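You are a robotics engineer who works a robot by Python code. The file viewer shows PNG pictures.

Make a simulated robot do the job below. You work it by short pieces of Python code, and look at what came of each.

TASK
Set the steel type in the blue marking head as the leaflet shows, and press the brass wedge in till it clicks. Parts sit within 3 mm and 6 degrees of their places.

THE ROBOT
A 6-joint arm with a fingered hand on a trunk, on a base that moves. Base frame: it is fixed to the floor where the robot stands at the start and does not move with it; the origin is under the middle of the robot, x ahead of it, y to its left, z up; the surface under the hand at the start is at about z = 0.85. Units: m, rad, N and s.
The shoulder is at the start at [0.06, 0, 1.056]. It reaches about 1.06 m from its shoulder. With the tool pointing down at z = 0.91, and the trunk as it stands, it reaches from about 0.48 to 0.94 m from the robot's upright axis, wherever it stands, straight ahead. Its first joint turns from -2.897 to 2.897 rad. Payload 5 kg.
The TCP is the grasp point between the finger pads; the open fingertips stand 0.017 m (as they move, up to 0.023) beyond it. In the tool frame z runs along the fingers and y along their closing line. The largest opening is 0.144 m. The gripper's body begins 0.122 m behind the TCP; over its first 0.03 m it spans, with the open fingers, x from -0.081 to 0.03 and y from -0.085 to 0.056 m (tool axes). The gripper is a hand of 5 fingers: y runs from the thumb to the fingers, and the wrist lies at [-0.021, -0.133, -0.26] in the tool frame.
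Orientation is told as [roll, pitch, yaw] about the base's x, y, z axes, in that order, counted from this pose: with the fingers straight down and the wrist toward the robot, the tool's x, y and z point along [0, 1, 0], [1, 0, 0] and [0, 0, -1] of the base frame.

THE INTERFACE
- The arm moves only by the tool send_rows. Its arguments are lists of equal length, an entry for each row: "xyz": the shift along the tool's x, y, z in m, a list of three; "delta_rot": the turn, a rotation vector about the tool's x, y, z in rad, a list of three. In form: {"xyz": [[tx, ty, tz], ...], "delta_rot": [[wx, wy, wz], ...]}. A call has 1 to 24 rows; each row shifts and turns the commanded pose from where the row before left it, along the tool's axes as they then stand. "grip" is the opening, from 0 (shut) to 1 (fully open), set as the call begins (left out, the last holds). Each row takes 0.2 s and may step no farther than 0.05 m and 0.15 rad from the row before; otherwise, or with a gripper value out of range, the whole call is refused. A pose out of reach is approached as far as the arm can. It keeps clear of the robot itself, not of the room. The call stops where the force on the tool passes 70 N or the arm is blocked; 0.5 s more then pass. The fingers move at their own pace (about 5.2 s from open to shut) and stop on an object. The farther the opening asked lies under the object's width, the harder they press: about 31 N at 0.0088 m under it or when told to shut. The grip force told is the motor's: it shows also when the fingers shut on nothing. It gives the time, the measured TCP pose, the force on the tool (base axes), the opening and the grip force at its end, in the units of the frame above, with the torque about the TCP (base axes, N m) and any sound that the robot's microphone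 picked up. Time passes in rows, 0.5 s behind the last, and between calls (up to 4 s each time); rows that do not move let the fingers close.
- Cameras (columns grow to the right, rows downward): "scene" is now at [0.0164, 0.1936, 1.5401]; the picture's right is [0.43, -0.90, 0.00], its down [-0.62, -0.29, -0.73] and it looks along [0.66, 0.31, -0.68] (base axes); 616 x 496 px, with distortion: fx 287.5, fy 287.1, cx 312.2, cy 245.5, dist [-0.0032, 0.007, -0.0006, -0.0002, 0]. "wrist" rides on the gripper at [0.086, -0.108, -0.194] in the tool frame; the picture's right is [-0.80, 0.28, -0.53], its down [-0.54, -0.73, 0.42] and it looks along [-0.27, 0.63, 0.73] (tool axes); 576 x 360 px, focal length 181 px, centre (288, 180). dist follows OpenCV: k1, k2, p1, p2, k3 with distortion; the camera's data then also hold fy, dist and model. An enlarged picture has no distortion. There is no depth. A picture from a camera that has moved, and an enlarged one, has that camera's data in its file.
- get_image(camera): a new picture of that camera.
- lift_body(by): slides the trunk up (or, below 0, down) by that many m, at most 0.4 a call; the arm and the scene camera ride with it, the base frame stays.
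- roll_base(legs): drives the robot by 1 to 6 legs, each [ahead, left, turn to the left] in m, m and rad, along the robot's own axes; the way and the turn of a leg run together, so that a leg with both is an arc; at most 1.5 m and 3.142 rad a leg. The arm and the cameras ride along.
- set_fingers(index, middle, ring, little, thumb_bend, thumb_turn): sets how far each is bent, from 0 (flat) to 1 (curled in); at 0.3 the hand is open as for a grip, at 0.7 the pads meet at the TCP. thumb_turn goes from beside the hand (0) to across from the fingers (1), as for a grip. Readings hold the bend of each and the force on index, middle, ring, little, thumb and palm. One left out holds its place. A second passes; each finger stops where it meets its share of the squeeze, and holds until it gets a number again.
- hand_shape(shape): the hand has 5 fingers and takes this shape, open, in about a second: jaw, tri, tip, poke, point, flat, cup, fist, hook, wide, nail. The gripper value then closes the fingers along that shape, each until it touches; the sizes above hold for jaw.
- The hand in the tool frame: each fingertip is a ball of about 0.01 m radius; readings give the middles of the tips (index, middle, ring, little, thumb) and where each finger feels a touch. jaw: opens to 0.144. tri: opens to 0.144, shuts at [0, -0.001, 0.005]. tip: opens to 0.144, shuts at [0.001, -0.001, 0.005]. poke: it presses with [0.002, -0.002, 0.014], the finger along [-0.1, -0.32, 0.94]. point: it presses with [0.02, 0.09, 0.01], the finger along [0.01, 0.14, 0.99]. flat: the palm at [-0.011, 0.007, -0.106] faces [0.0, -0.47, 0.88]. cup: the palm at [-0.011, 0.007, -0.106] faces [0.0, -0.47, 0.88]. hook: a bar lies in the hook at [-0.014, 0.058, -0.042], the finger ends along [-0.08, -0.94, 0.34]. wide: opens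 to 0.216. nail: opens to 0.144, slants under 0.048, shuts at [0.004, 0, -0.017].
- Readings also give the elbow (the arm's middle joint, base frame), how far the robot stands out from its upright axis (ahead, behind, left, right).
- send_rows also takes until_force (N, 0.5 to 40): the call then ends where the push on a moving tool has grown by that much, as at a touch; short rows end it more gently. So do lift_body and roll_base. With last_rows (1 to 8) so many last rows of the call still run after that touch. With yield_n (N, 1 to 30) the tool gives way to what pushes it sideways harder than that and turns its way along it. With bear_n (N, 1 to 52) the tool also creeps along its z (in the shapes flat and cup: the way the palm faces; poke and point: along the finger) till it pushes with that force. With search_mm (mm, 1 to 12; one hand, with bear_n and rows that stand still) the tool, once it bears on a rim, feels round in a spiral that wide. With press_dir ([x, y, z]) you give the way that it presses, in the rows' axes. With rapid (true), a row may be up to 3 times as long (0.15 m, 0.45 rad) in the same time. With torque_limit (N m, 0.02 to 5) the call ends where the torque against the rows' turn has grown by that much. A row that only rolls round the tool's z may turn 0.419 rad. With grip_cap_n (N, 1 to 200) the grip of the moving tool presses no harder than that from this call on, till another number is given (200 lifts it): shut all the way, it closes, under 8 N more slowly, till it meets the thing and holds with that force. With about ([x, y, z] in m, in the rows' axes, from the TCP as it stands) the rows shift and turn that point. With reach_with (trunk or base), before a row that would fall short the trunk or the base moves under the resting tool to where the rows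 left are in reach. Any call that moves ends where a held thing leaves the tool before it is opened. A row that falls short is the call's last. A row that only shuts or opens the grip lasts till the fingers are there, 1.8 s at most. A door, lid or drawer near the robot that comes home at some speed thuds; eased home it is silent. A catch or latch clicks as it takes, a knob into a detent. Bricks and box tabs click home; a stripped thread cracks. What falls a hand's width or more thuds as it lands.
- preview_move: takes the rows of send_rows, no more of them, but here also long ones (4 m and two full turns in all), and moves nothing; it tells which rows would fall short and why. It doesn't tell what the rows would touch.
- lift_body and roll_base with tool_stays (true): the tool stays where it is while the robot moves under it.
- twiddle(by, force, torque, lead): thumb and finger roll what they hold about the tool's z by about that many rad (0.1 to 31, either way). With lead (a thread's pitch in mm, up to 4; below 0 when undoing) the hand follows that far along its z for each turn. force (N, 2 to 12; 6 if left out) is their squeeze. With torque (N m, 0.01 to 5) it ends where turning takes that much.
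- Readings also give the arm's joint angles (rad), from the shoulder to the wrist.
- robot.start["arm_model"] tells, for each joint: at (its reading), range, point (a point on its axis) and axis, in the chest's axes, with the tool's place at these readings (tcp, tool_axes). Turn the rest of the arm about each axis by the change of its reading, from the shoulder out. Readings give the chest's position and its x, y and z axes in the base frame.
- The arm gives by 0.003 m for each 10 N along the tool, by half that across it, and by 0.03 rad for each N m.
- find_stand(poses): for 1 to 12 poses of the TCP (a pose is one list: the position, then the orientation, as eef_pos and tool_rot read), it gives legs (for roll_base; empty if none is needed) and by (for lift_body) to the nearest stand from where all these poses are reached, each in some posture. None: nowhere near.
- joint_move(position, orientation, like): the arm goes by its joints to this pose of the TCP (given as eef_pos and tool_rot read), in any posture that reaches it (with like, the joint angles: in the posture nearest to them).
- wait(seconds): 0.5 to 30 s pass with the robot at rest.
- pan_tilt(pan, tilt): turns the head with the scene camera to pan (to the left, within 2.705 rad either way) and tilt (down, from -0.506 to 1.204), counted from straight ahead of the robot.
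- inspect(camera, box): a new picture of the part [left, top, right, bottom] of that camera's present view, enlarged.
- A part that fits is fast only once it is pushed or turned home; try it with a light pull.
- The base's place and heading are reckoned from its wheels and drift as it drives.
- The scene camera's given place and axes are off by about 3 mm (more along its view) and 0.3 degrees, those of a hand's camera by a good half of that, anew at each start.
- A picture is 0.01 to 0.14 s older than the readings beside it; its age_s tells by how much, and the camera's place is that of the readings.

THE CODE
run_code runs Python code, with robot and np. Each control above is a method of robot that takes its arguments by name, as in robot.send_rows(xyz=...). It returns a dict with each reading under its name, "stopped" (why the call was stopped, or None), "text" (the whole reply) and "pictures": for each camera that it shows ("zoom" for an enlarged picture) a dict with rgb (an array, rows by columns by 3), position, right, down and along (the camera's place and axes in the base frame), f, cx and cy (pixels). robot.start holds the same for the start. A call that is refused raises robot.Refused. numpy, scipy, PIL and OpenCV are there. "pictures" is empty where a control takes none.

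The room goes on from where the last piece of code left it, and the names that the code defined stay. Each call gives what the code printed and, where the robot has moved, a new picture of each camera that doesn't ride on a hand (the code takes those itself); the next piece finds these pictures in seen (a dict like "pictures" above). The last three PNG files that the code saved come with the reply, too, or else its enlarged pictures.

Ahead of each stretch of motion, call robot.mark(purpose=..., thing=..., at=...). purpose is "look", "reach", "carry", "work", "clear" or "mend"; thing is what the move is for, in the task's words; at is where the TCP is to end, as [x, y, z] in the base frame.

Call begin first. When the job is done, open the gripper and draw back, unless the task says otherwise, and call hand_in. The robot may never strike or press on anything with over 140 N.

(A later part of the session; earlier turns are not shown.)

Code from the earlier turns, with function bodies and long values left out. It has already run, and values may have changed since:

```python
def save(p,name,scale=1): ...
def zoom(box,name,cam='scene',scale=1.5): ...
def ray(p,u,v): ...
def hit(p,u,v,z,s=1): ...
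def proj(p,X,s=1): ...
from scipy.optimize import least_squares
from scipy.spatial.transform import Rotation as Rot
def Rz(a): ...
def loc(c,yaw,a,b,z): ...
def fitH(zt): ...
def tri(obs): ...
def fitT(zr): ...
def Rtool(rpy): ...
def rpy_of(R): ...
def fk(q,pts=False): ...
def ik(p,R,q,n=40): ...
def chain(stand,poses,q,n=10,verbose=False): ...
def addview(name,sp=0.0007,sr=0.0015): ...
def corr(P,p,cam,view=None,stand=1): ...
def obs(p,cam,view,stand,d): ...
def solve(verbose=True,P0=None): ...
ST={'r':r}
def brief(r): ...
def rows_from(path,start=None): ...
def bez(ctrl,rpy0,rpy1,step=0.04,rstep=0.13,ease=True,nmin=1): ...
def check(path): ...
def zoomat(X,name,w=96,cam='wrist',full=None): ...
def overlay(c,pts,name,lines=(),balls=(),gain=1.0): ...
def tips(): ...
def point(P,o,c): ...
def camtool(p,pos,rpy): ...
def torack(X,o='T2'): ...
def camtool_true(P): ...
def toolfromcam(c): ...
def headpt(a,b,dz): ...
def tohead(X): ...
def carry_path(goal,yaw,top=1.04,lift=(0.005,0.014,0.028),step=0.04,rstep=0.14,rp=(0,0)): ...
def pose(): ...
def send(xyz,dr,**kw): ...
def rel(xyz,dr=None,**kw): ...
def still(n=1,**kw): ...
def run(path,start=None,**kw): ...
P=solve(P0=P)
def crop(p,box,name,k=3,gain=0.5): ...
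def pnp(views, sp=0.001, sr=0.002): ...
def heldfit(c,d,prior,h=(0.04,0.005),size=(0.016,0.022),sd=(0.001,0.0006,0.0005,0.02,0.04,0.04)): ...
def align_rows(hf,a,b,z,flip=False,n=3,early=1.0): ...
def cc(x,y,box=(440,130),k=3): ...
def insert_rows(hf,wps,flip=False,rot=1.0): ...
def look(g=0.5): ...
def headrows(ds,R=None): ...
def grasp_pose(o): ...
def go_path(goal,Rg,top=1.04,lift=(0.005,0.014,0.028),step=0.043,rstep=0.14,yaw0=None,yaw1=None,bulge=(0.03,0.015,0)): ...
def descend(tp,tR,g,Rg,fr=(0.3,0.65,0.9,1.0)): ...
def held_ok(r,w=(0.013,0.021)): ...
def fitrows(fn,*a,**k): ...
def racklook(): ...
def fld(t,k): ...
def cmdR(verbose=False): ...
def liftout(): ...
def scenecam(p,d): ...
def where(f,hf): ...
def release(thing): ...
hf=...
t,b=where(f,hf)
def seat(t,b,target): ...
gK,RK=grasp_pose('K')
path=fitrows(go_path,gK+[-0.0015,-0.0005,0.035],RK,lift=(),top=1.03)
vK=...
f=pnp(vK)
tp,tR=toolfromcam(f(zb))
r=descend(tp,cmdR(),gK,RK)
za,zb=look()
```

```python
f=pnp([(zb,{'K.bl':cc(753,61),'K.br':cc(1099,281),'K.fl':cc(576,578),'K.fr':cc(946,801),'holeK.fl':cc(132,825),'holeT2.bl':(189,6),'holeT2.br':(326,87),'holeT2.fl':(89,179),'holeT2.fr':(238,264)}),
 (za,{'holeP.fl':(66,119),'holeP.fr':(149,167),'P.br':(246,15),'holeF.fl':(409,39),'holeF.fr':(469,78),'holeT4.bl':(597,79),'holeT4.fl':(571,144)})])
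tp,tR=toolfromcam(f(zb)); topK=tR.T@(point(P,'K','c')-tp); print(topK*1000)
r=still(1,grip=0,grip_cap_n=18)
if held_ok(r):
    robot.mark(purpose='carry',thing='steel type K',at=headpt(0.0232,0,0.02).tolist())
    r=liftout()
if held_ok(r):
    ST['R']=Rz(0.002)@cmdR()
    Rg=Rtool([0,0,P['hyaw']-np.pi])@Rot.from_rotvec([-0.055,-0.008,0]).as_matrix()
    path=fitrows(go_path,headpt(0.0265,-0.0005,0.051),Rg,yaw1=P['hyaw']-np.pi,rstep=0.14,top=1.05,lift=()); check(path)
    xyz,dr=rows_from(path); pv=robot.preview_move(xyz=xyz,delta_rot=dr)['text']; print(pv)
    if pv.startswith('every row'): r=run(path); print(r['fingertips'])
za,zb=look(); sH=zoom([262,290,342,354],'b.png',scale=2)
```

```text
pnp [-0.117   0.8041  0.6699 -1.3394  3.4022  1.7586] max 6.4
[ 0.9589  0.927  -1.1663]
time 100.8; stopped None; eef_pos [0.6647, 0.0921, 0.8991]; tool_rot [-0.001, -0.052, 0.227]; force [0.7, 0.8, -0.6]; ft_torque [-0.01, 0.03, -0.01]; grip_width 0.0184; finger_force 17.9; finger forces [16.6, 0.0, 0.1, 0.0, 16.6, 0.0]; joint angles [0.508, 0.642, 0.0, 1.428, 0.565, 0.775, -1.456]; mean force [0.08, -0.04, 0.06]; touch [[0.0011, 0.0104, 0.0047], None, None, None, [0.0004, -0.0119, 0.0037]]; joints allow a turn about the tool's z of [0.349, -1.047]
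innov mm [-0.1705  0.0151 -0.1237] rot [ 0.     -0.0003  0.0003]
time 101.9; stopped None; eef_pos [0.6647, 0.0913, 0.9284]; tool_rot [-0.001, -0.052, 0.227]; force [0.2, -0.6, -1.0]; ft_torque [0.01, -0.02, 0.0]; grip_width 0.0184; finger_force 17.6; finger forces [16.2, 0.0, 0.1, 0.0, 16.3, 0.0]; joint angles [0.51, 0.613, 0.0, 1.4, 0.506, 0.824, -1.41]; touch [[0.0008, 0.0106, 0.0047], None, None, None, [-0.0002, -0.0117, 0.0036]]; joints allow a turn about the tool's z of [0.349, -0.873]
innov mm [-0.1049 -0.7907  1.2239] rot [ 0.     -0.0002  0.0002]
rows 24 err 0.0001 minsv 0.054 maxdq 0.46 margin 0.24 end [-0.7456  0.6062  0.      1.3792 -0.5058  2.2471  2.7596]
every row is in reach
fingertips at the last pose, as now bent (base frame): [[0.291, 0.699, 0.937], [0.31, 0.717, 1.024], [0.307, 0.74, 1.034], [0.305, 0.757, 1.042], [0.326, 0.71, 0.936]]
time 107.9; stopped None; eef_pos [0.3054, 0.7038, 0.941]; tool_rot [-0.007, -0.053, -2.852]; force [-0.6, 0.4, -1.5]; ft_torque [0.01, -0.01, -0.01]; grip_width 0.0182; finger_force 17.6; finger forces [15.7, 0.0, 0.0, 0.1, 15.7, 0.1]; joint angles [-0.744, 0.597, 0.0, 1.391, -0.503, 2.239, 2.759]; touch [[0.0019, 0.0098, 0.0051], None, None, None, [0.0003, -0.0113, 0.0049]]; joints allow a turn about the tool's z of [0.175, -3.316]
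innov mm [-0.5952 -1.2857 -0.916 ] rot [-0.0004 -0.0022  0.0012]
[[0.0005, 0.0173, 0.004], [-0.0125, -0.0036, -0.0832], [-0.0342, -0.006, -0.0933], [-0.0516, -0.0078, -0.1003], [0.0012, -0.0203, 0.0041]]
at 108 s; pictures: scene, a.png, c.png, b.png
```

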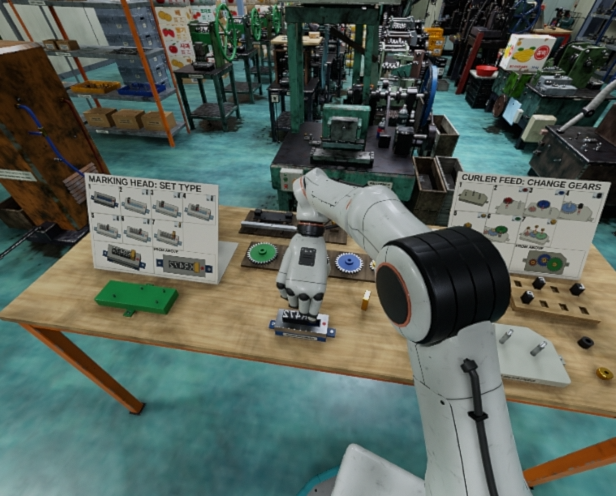

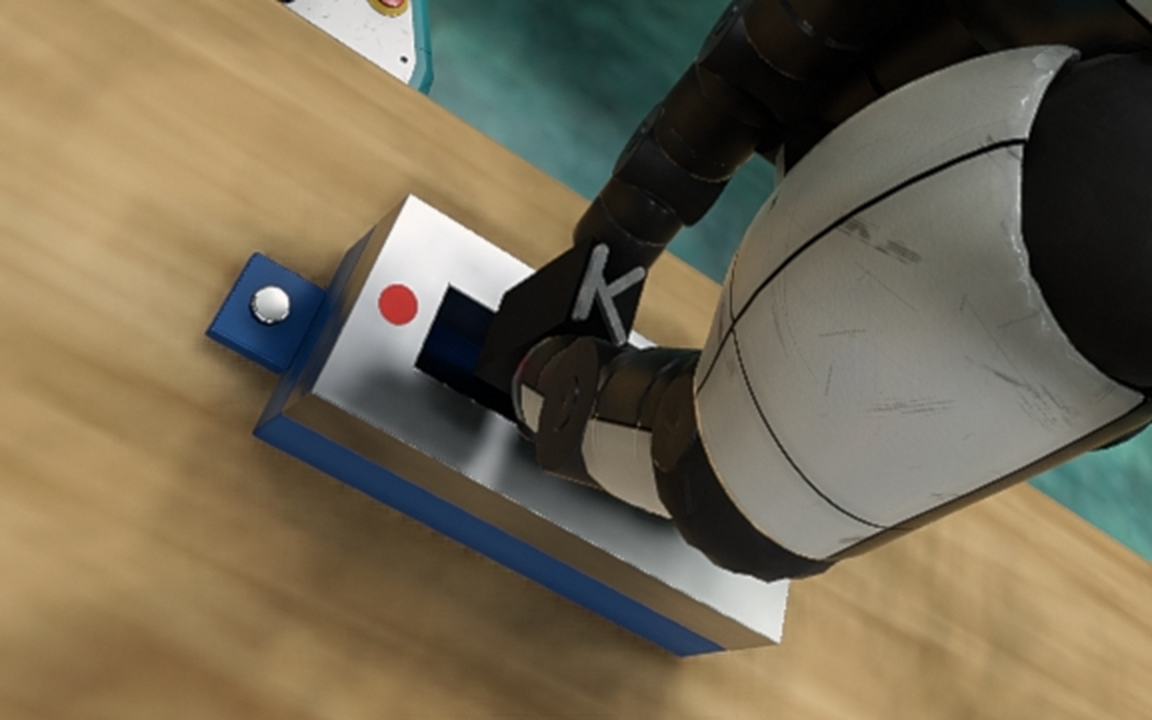

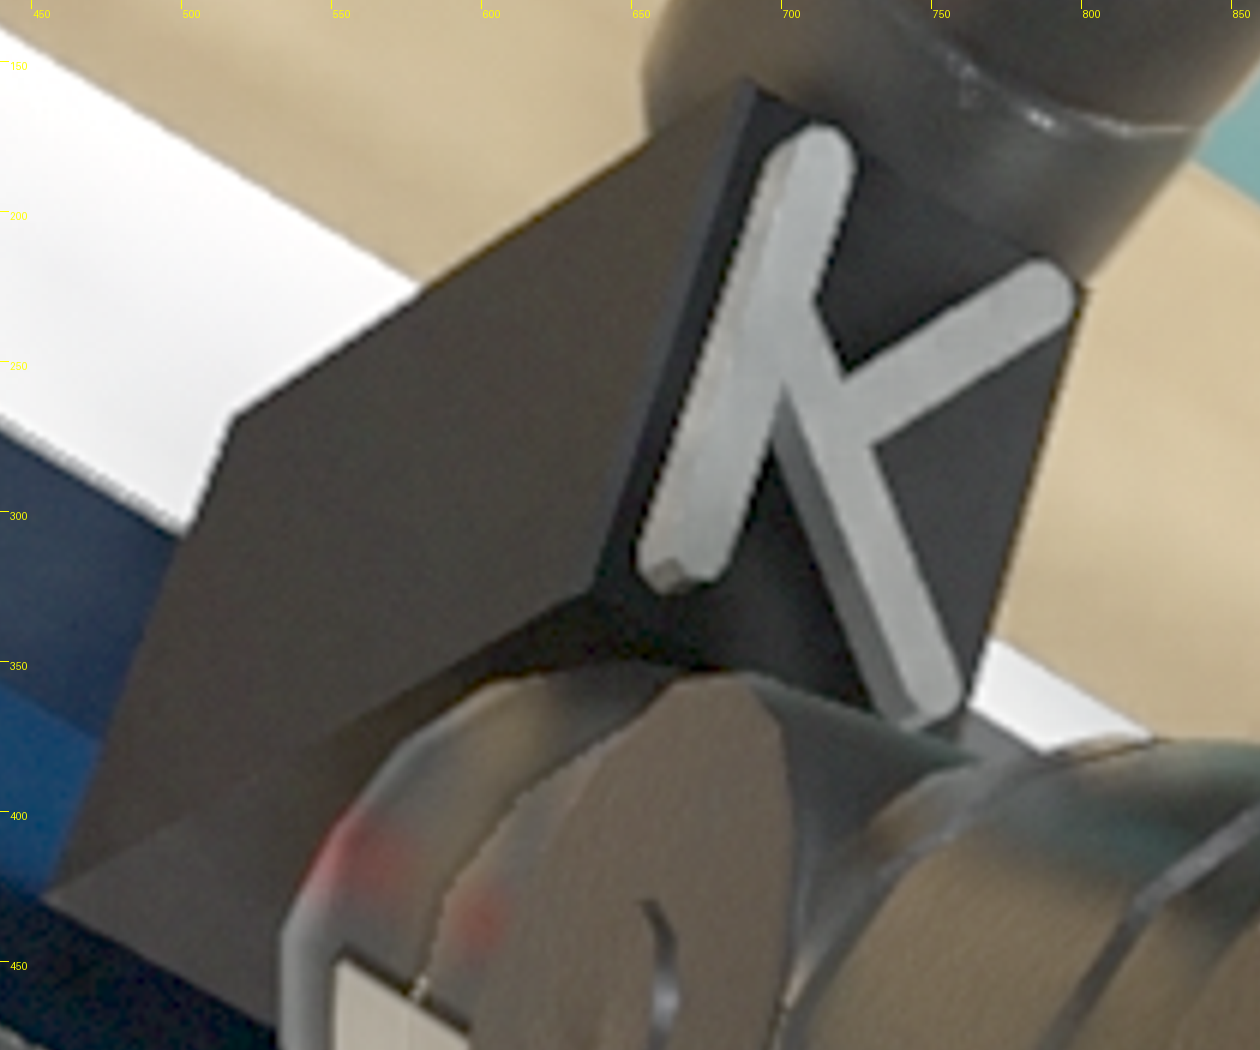

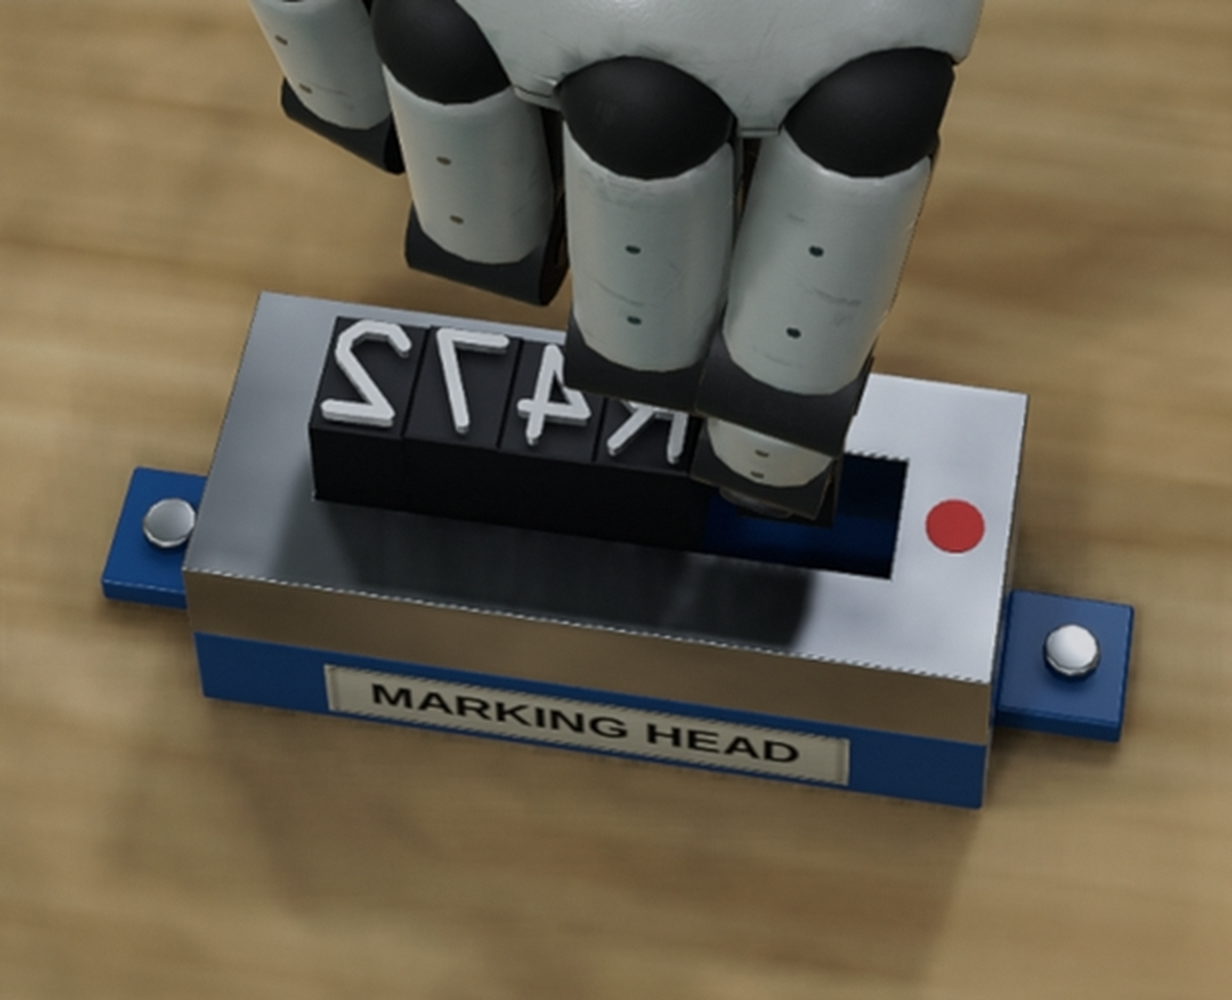

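```python
f=pnp([(za,{'head.fr':(411,193),'head.br':(308,391),'head.bl':(781,643),'headfoot.br':(251,434),'headfoot.bl':(684,657),'slot.fr':(448,283),'slot.br':(413,366)})],sp=0.002,sr=0.003)
c=f(zb)
hf=heldfit(c,{'t.bl':cc(746,78),'t.br':cc(1090,290),'t.fl':cc(578,593),'b.bl':cc(234,416),'b.fl':cc(44,898)},[0.001,0.0006,-0.0013],h=(0.0381,0.0005))
print(tohead(hf['tp']),rpy_of(hf['tR']))
cs=scenecam(sH,{'head.bl':(261,292),'head.br':(1028,394),'head.fr':(990,681),'head.fl':(182,568),'headfoot.fl':(203,696),'headfoot.fr':(982,809),'slot.br':(909,459),'slot.fr':(892,579)})
X,e=tri([(cs,(833,526),2),(c,cc(234,416),2)]); print(tohead(X),e)
print(tohead(hf['bot']+hf['Ro']@[0.008,0.011,0]))
crop(sH,[640,380,960,620],'a.png',k=4)
```

```text
pnp [ 2.5638 -0.2454 -0.9555 -1.1435 -3.6952 -0.6862] max 3.0
in tool mm [ 0.8014  0.5632 -0.7639] rot [ 0.0624  0.0126 -0.0046] h 0.0381 max 1.4 sd [0.1792 0.2345 0.3963 5.3474 4.1536 4.2683 0.3529]
top [30.5993  0.459  50.5455] bottom [30.8895  0.9249 12.4234] rpy in head [ 0.0077  0.0122 -3.135 ]
[29.7933  0.9818 49.7581] [-0.0048 -0.0502 -2.8515]
scene [ 0.368   0.1427 -0.7734  0.1969 -0.216  -0.864 ] 1.3400248516666124
[ 38.8439 -10.3016  11.8883] [0.0002, 0.0002]
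[ 38.9614 -10.0222  12.3511]
at 108 s; pictures: a.png
```

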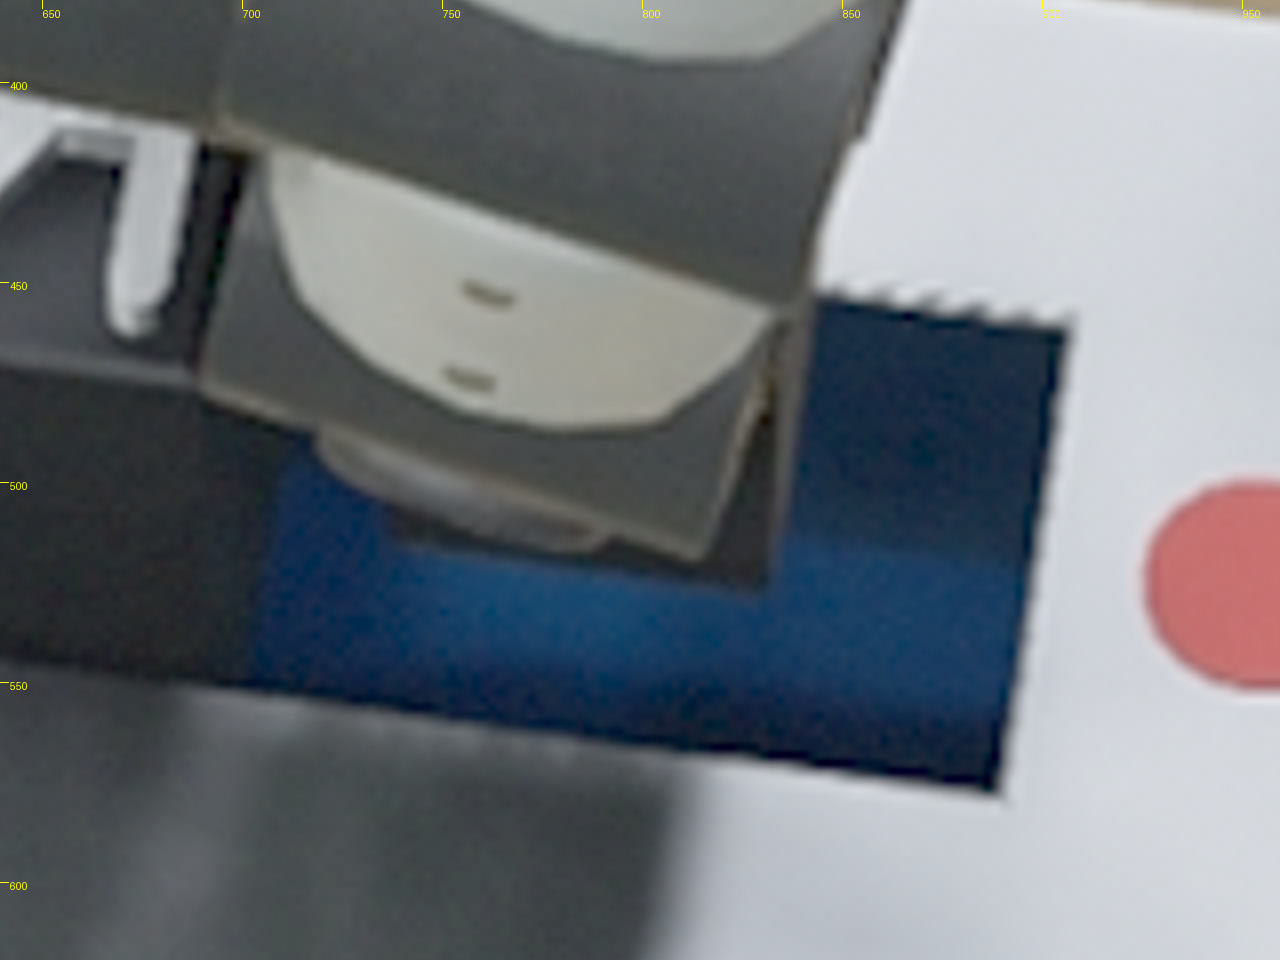

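```python
xyz,dr=insert_rows(hf,[(29,0.3,10),(27.5,0.3,7),(27,0.3,4.5),(27,0.3,2),(27,0.3,-0.5),(26.7,0.3,-3.5),(26.3,0.3,-7),(25.7,0.3,-11),(25.2,0.3,-13.5)],flip=True,rot=0.8)
r=send(xyz+[[0,0,0]]*2,dr+[[0,0,0]]*2,until_force=4)
za,zb=look()
```

```text
time 110.3; stopped None; eef_pos [0.3041, 0.7104, 0.9155]; tool_rot [-0.014, -0.067, -2.86]; force [-0.2, -0.9, -1.0]; ft_torque [0.01, 0.05, -0.01]; grip_width 0.0174; finger_force 18.3; finger forces [16.4, 0.1, 0.0, 0.0, 15.9, 0.0]; joint angles [-0.744, 0.639, 0.0, 1.395, -0.454, 2.182, 2.789]; mean force [-1.06, 0.13, -0.87]; touch [[0.0003, 0.0097, 0.0051], None, None, None, [0.0013, -0.0121, 0.0043]]; joints allow a turn about the tool's z of [0.175, -3.316]
innov mm [0.5344 1.2879 0.3248] rot [-0.0004  0.004  -0.003 ]
at 110 s; pictures: scene, a.png, b.png, c.png
```

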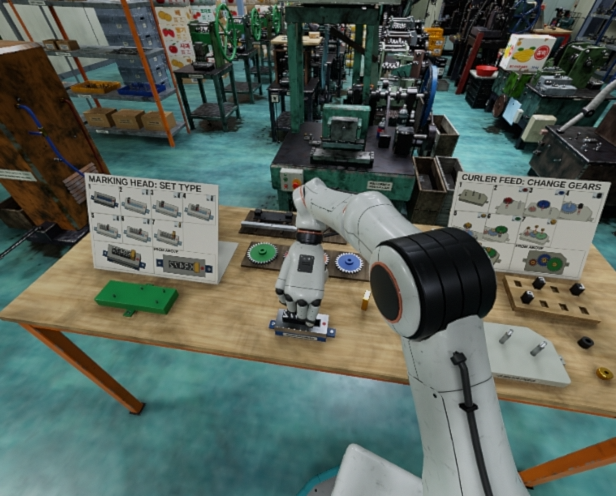

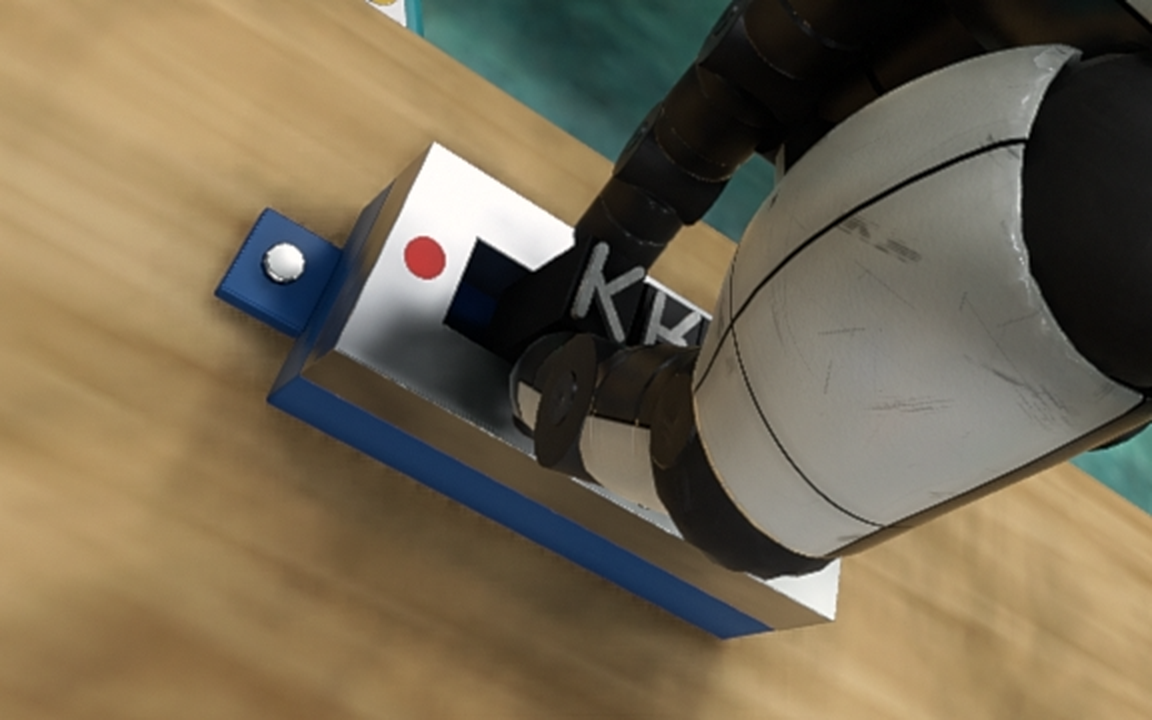

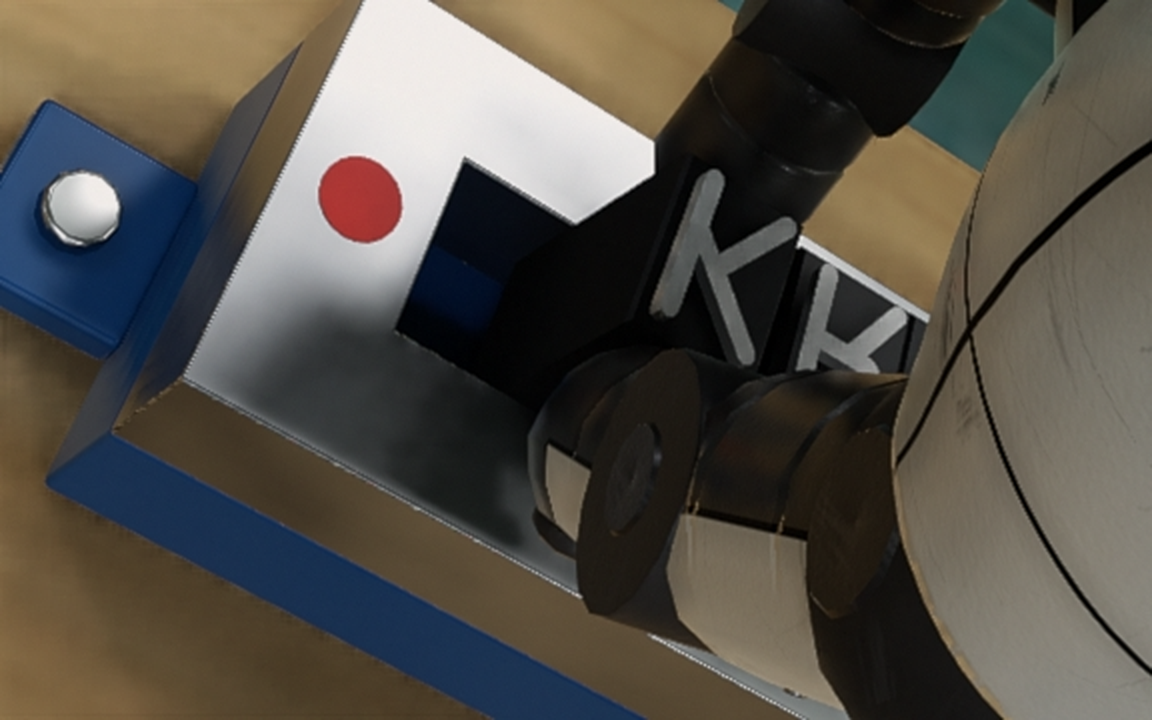

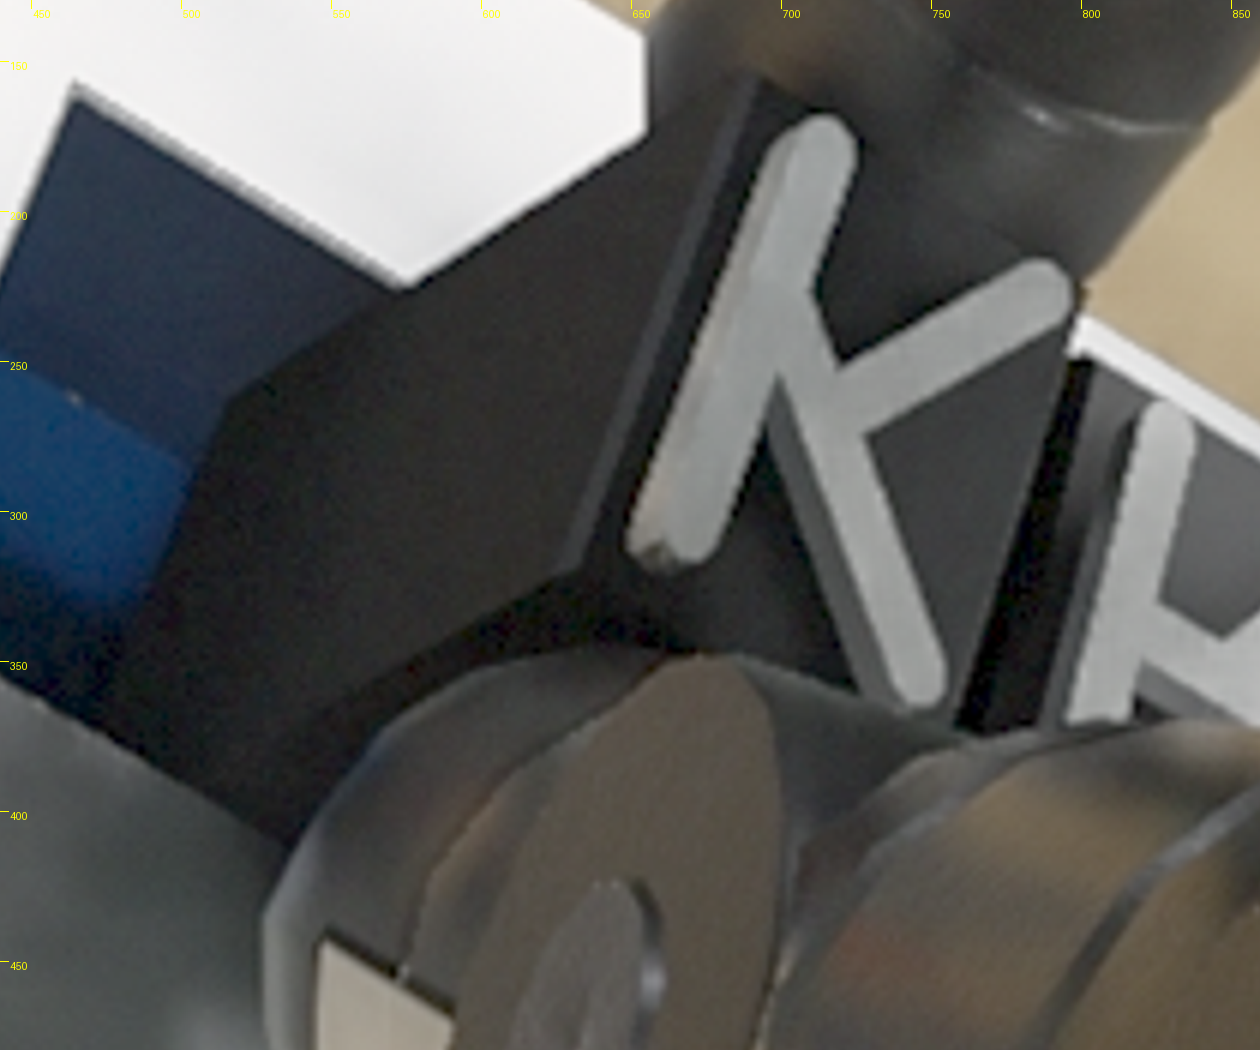

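```python
f=pnp([(za,{'head.fr':(435,141),'head.br':(333,347),'head.bl':(836,620),'headfoot.br':(265,402),'headfoot.bl':(724,640)}),(zb,{'slot.fr':cc(74,80),'slot.br':(394,330),'head.br':(183,378),'headfoot.br':(44,482)})],sp=0.002,sr=0.003)
hf=heldfit(f(zb),{'t.bl':cc(752,68),'t.br':cc(1088,290),'t.fl':cc(560,574),'b.bl':cc(229,399)},[0.001,0.0006,-0.0013],h=(0.0381,0.0003))
t,b=tohead(hf['top']),tohead(hf['bot']); da=float(np.clip(22.4-(t[0]+b[0])/2,-4.2,0)); print(da)
r=rel(headrows([(da*0.35,-0.2,-0.4),(da*0.35,0,-0.4),(da*0.2,0,-0.4),(da*0.1,0,-0.6),(0,0,-0.8),(0,0,-1),(0,0,-1),(0,0,-1),(0,0,-1),(0,0,-1)]),until_force=4)
za,zb=look()
```

```text
pnp [ 4.0462 -0.7291 -0.618  -1.79   -3.3532  0.0862] max 2.6
in tool mm [ 1.265   0.6102 -0.8977] rot [0.0566 0.0171 0.023 ] h 0.0382 max 1.5 sd [0.1816 0.241  0.4051 4.5624 4.0988 4.8465 0.2647]
top [26.2943  0.9497 25.7556] bottom [ 26.4908   0.7198 -12.4469] rpy in head [ 0.0053 -0.0059  3.111 ]
-3.992541661760992
time 112.7; stopped stopped in row 10: the force on the tool changed by as much as was asked; the commanded pose now lies on the row's line, as far along as the tool got; eef_pos [0.3035, 0.713, 0.9119]; tool_rot [-0.014, -0.065, -2.858]; force [0.1, -2.4, -0.1]; ft_torque [-0.01, -0.02, 0.05]; grip_width 0.0174; finger_force 18.2; finger forces [16.9, 0.0, 0.1, 0.0, 16.5, 0.1]; joint angles [-0.75, 0.648, 0.0, 1.391, -0.447, 2.171, 2.798]; touch [[0.001, 0.0102, 0.005], None, None, None, [0.0013, -0.0121, 0.0042]]; joints allow a turn about the tool's z of [0.175, -3.316]; stopped in row 10 the force on the tool changed by as much as was asked; the commanded pose now lies on the row's line, as far along as the tool got
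innov mm [ 0.9724 -0.5791  4.1493] rot [ 0.0004 -0.0004  0.0009]
at 113 s; pictures: scene, a.png, b.png, c.png
```

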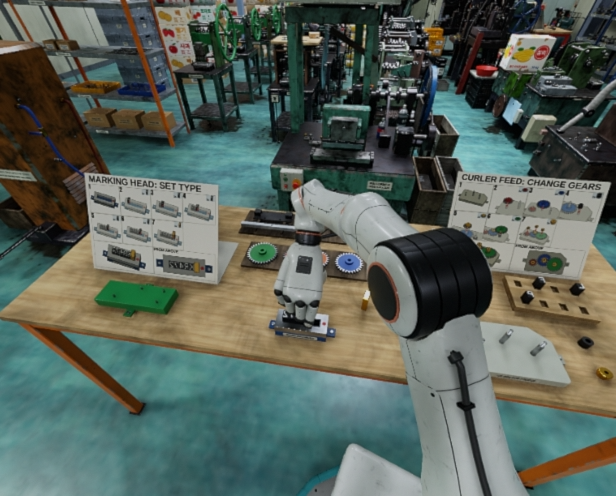

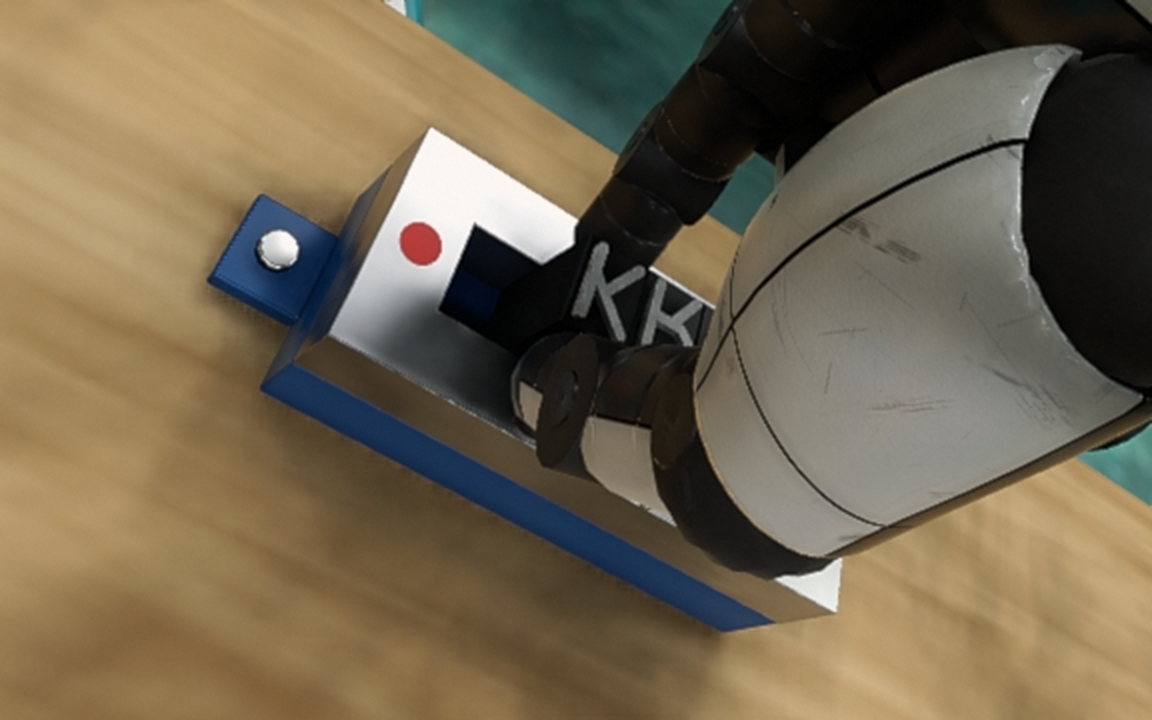

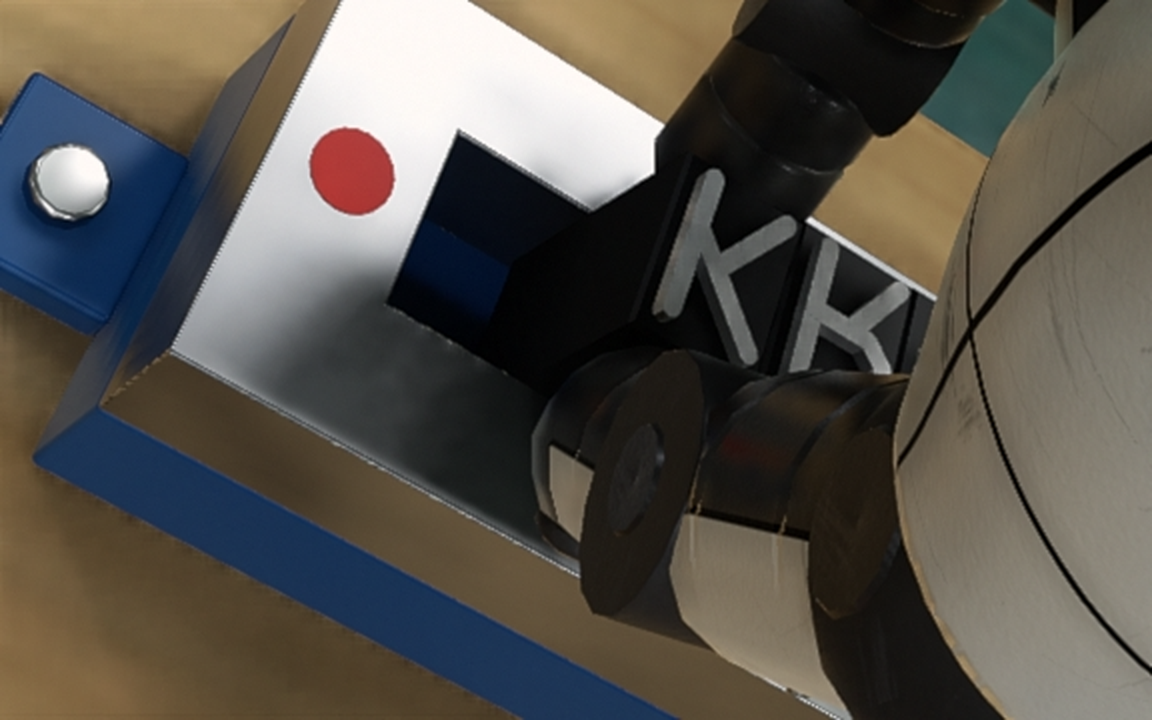

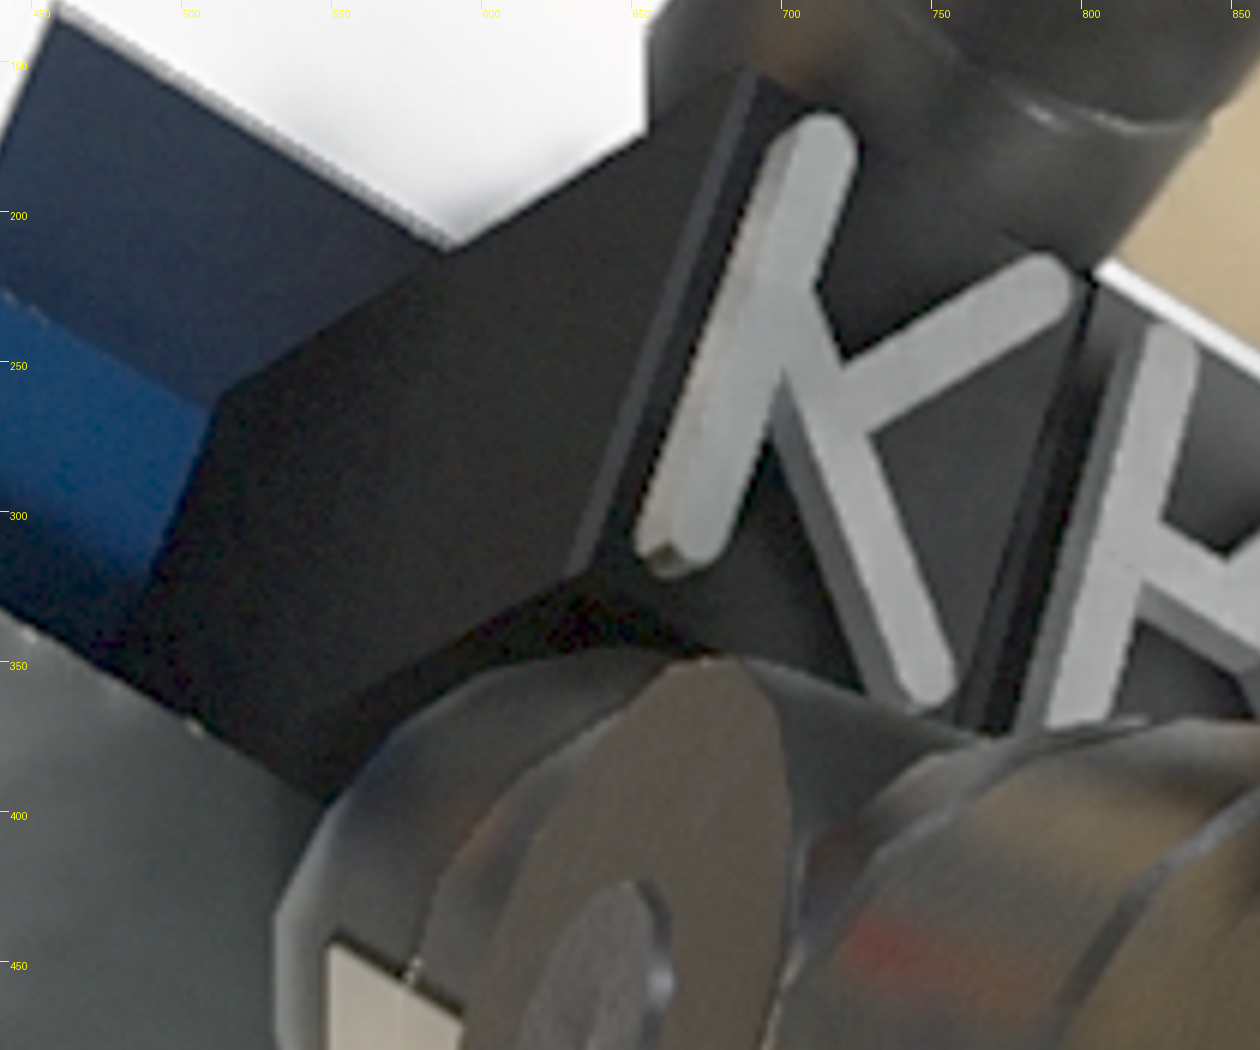

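```python
robot.mark(purpose='clear',thing='steel type K',at=(pose()[0]+[0,0,0.03]).tolist())
r=rel([[0,0,0]]+headrows([(0,0,4),(0,0,11),(0,0,15)]),grip=0.345)
RW=Rtool([0,0,P['wyaw']-np.pi])@Rot.from_rotvec([-0.035,0,0]).as_matrix()
WTOP_T=np.array([0.0005,0.0005,-0.0012])
gW=point(P,'wedge','c')-RW@WTOP_T; print(gW)
ST['R']=cmdR()
path=go_path(gW+[-0.002,0.002,0.036],RW,lift=(),top=0.975,yaw0=-2.85,yaw1=P['wyaw']-np.pi,bulge=(0,0,0),step=0.035); check(path)
check(path+[(gW,RW)])
xyz,dr=rows_from(path+[(gW,RW)]); pv=robot.preview_move(xyz=xyz,delta_rot=dr)['text']; print(pv)
if r['grip_width']>0.03 and pv.startswith('every row'):
    robot.mark(purpose='reach',thing='brass wedge',at=gW.tolist())
    r=run(path); print(r['fingertips'])
za,zb,sH=racklook()
```

```text
time 115.2; stopped None; eef_pos [0.3015, 0.7123, 0.9419]; tool_rot [-0.014, -0.063, -2.86]; force [0.2, -0.3, 0.7]; ft_torque [-0.02, -0.01, -0.02]; grip_width 0.0501; finger_force 0.1; finger forces [0.0, 0.1, 0.1, 0.0, 0.0, 0.0]; joint angles [-0.75, 0.611, 0.0, 1.372, -0.492, 2.253, 2.765]; joints allow a turn about the tool's z of [0.175, -3.316]
innov mm [-2.  -0.7  0. ] rot [ 0.0006 -0.0019 -0.002 ]
[0.4383 0.6002 0.9076]
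rows 8 err 0.0000 minsv 0.065 maxdq 0.05 margin 0.25 end [-0.4536  0.7135  0.      1.1918 -0.6471  2.3843  2.6254]
rows 9 err 0.0000 minsv 0.065 maxdq 0.11 margin 0.25 end [-0.4496  0.7489  0.      1.2235 -0.5768  2.2708  2.6818]
every row is in reach
fingertips at the last pose, as now bent (base frame): [[0.404, 0.599, 0.903], [0.447, 0.614, 0.974], [0.449, 0.638, 0.986], [0.45, 0.653, 0.995], [0.476, 0.604, 0.902]]
time 117.2; stopped None; eef_pos [0.4364, 0.6027, 0.9435]; tool_rot [-0.004, -0.038, -3.068]; force [-0.3, 0.7, -0.2]; ft_torque [0.03, 0.01, 0.01]; grip_width 0.0501; finger_force 0.0; finger forces [0.0, 0.0, 0.0, 0.0, 0.0, 0.0]; joint angles [-0.454, 0.714, 0.0, 1.194, -0.648, 2.386, 2.618]; joints allow a turn about the tool's z of [0.349, -3.316]
innov mm [ 0.0565  0.5207 -0.09  ] rot [0.0038 0.0033 0.0075]
[[-0.0006, 0.0347, 0.0062], [-0.0121, -0.006, -0.0668], [-0.0355, -0.0103, -0.0797], [-0.0512, -0.0113, -0.0888], [0.0003, -0.0368, 0.0041]]
at 117 s; pictures: scene, a.png, b.png, c.png
```

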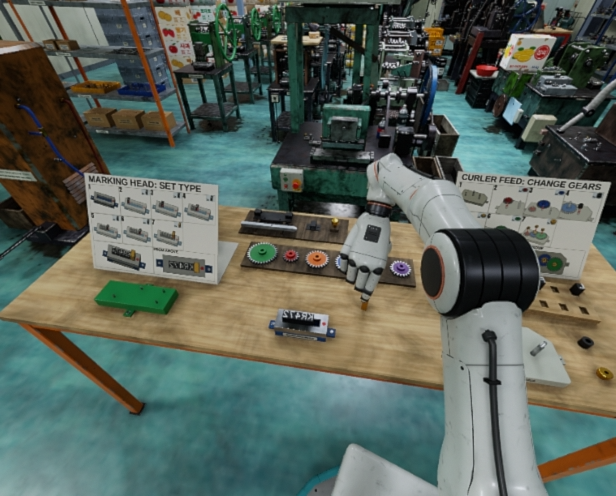

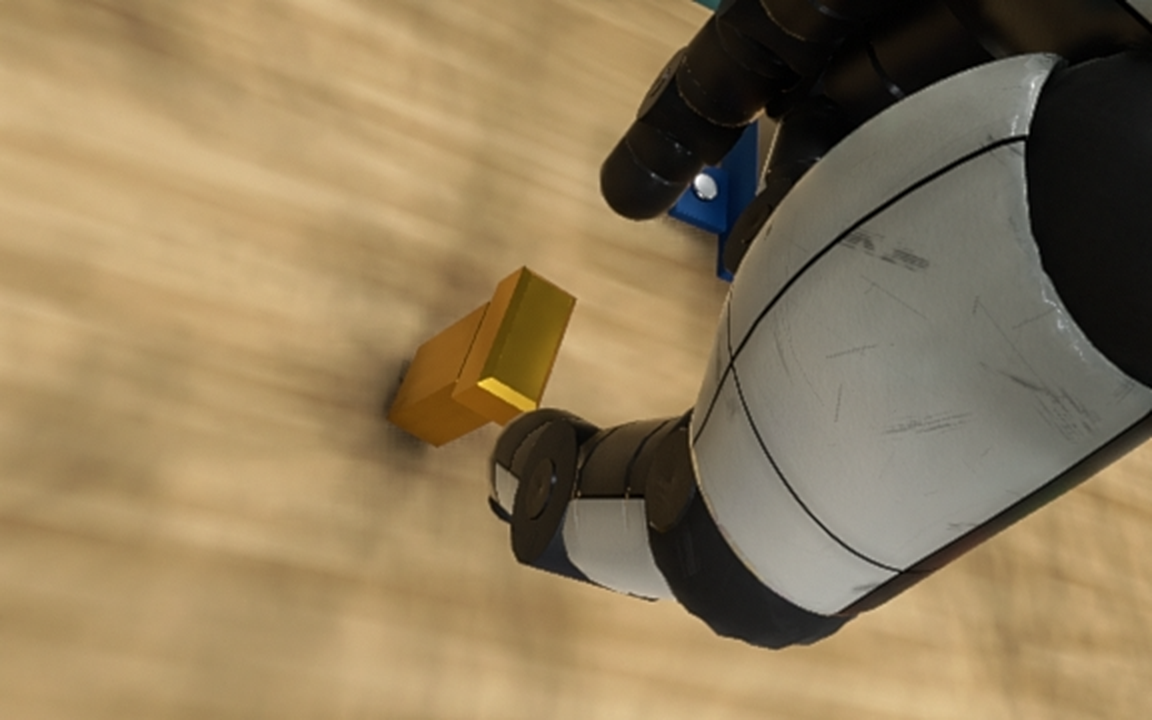

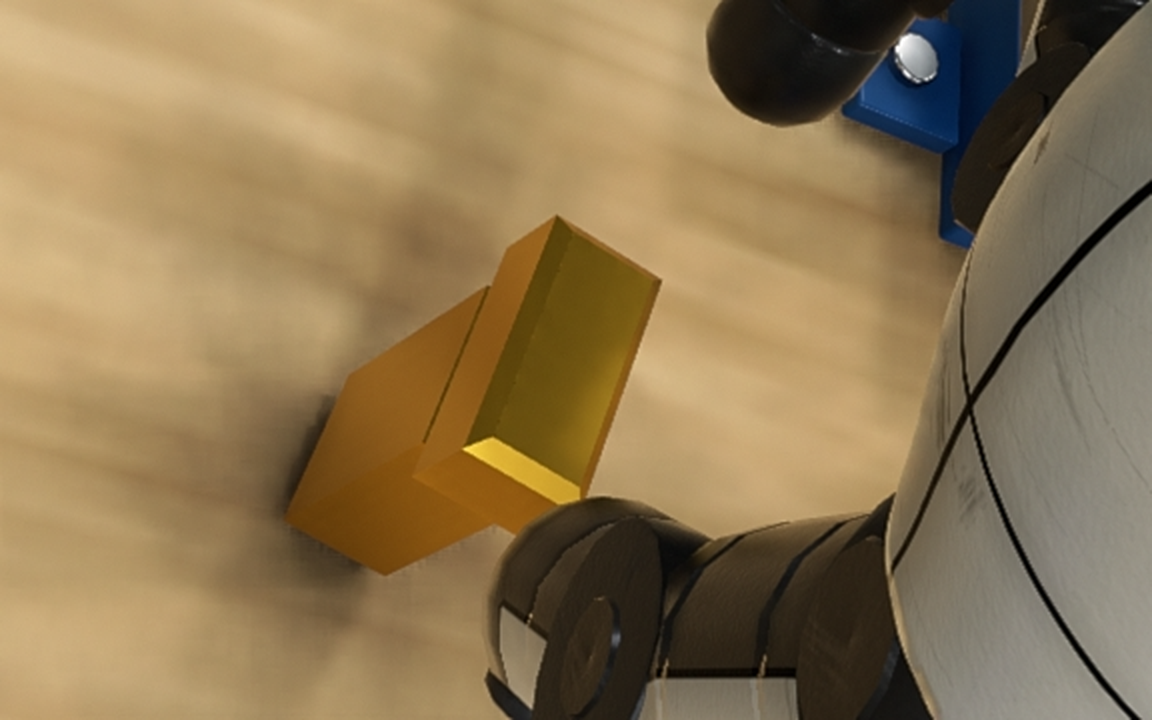

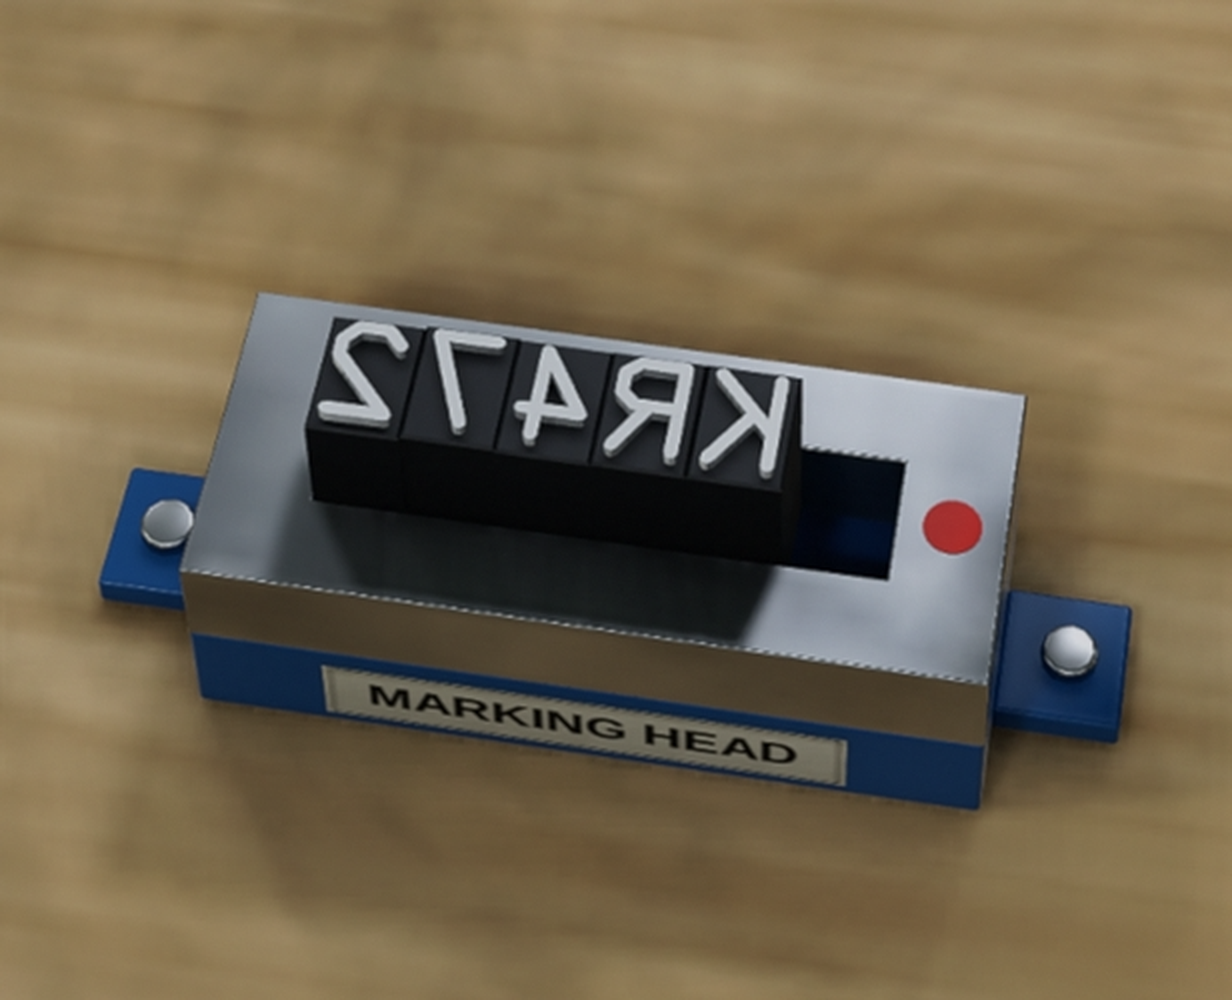

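```python
def pnpF(views,m=np.array([3.5,-0.8,-0.4,-0.5,-3,-0.5])/1000,sp=0.001,sr=0.002):
    def mk(x):
        Q=dict(P); Q.update({'Xp%d'%i:x[i] for i in range(3)}); Q.update({'Xr%d'%i:x[3+i] for i in range(3)}); return Q
    def e(x):
        Q=mk(x); return np.concatenate([(proj(corr(Q,p,'w','X'),[point(P,*k.split('.')) for k in d],2)-list(d.values())).ravel() for p,d in views])
    s=least_squares(lambda x:np.r_[e(x)/1.2,(x-m)[:3]/sp,(x-m)[3:]/sr],m,x_scale=0.001); print('pnp',s.x*1000,'res',e(s.x).round(1))
    Q=mk(s.x); return lambda p:corr(Q,p,'w','X')
f=pnpF([(zb,{'wedge.fr':(557,214),'wedge.fl':(662,280),'wedge.br':(461,448),'wfoot.fr':(348,376),'wfoot.br':(285,518),'wfoot.bl':(385,575),'headfoot.br':(939,237)})])
tp,tR=toolfromcam(f(zb)); print(tp,rpy_of(tR),pose()[0],gW)
cs=scenecam(sH,{'head.bl':(258,293),'head.br':(1026,395),'head.fr':(987,682),'head.fl':(180,569),'headfoot.fl':(201,697),'headfoot.fr':(980,810),'slot.br':(907,460),'slot.fr':(890,580)})
print('K right corners',[tohead(hit(cs,*uv,headpt(0,0,0.0212)[2],2)).round(1) for uv in [(803,379),(782,489)]], 'at rim',tohead(hit(cs,781,565,headpt(0,0,0)[2],2)))
r=descend(tp,cmdR(),gW,RW)
za,zb=look()
```

```text
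pnp [ 4.1322 -2.8853  1.0549 -0.3059 -1.2631  0.8583] res [-1.3  0.4 -0.9 -0.9  1.5  0.3  0.8 -2.1 -1.5  1.9 -0.2  0.2  1.7 -0.3]
[0.4397 0.6    0.9435] [-0.0016 -0.0361 -3.0685] [0.4364 0.6026 0.9435] [0.4383 0.6002 0.9076]
scene [ 0.3557  0.1416 -0.7456  0.2073 -0.2199 -0.8108] 1.6390460143113614
K right corners [array([31.2, 10.9, 21.2]), array([ 30.9, -10.3,  21.2])] at rim [ 30.9908 -11.4898   0.    ]
time 118.4; stopped None; eef_pos [0.4355, 0.6046, 0.9068]; tool_rot [-0.002, -0.037, -3.068]; force [0.4, 0.9, -0.2]; ft_torque [-0.01, 0.01, 0.01]; grip_width 0.0501; finger_force 0.0; finger forces [0.0, 0.0, 0.1, 0.1, 0.0, 0.1]; joint angles [-0.457, 0.745, 0.0, 1.23, -0.572, 2.265, 2.683]; joints allow a turn about the tool's z of [0.175, -3.316]
innov mm [ 0.5702  1.722  -0.8534] rot [-0.0013 -0.0006  0.0013]
at 118 s; pictures: scene, a.png, b.png, c.png
```

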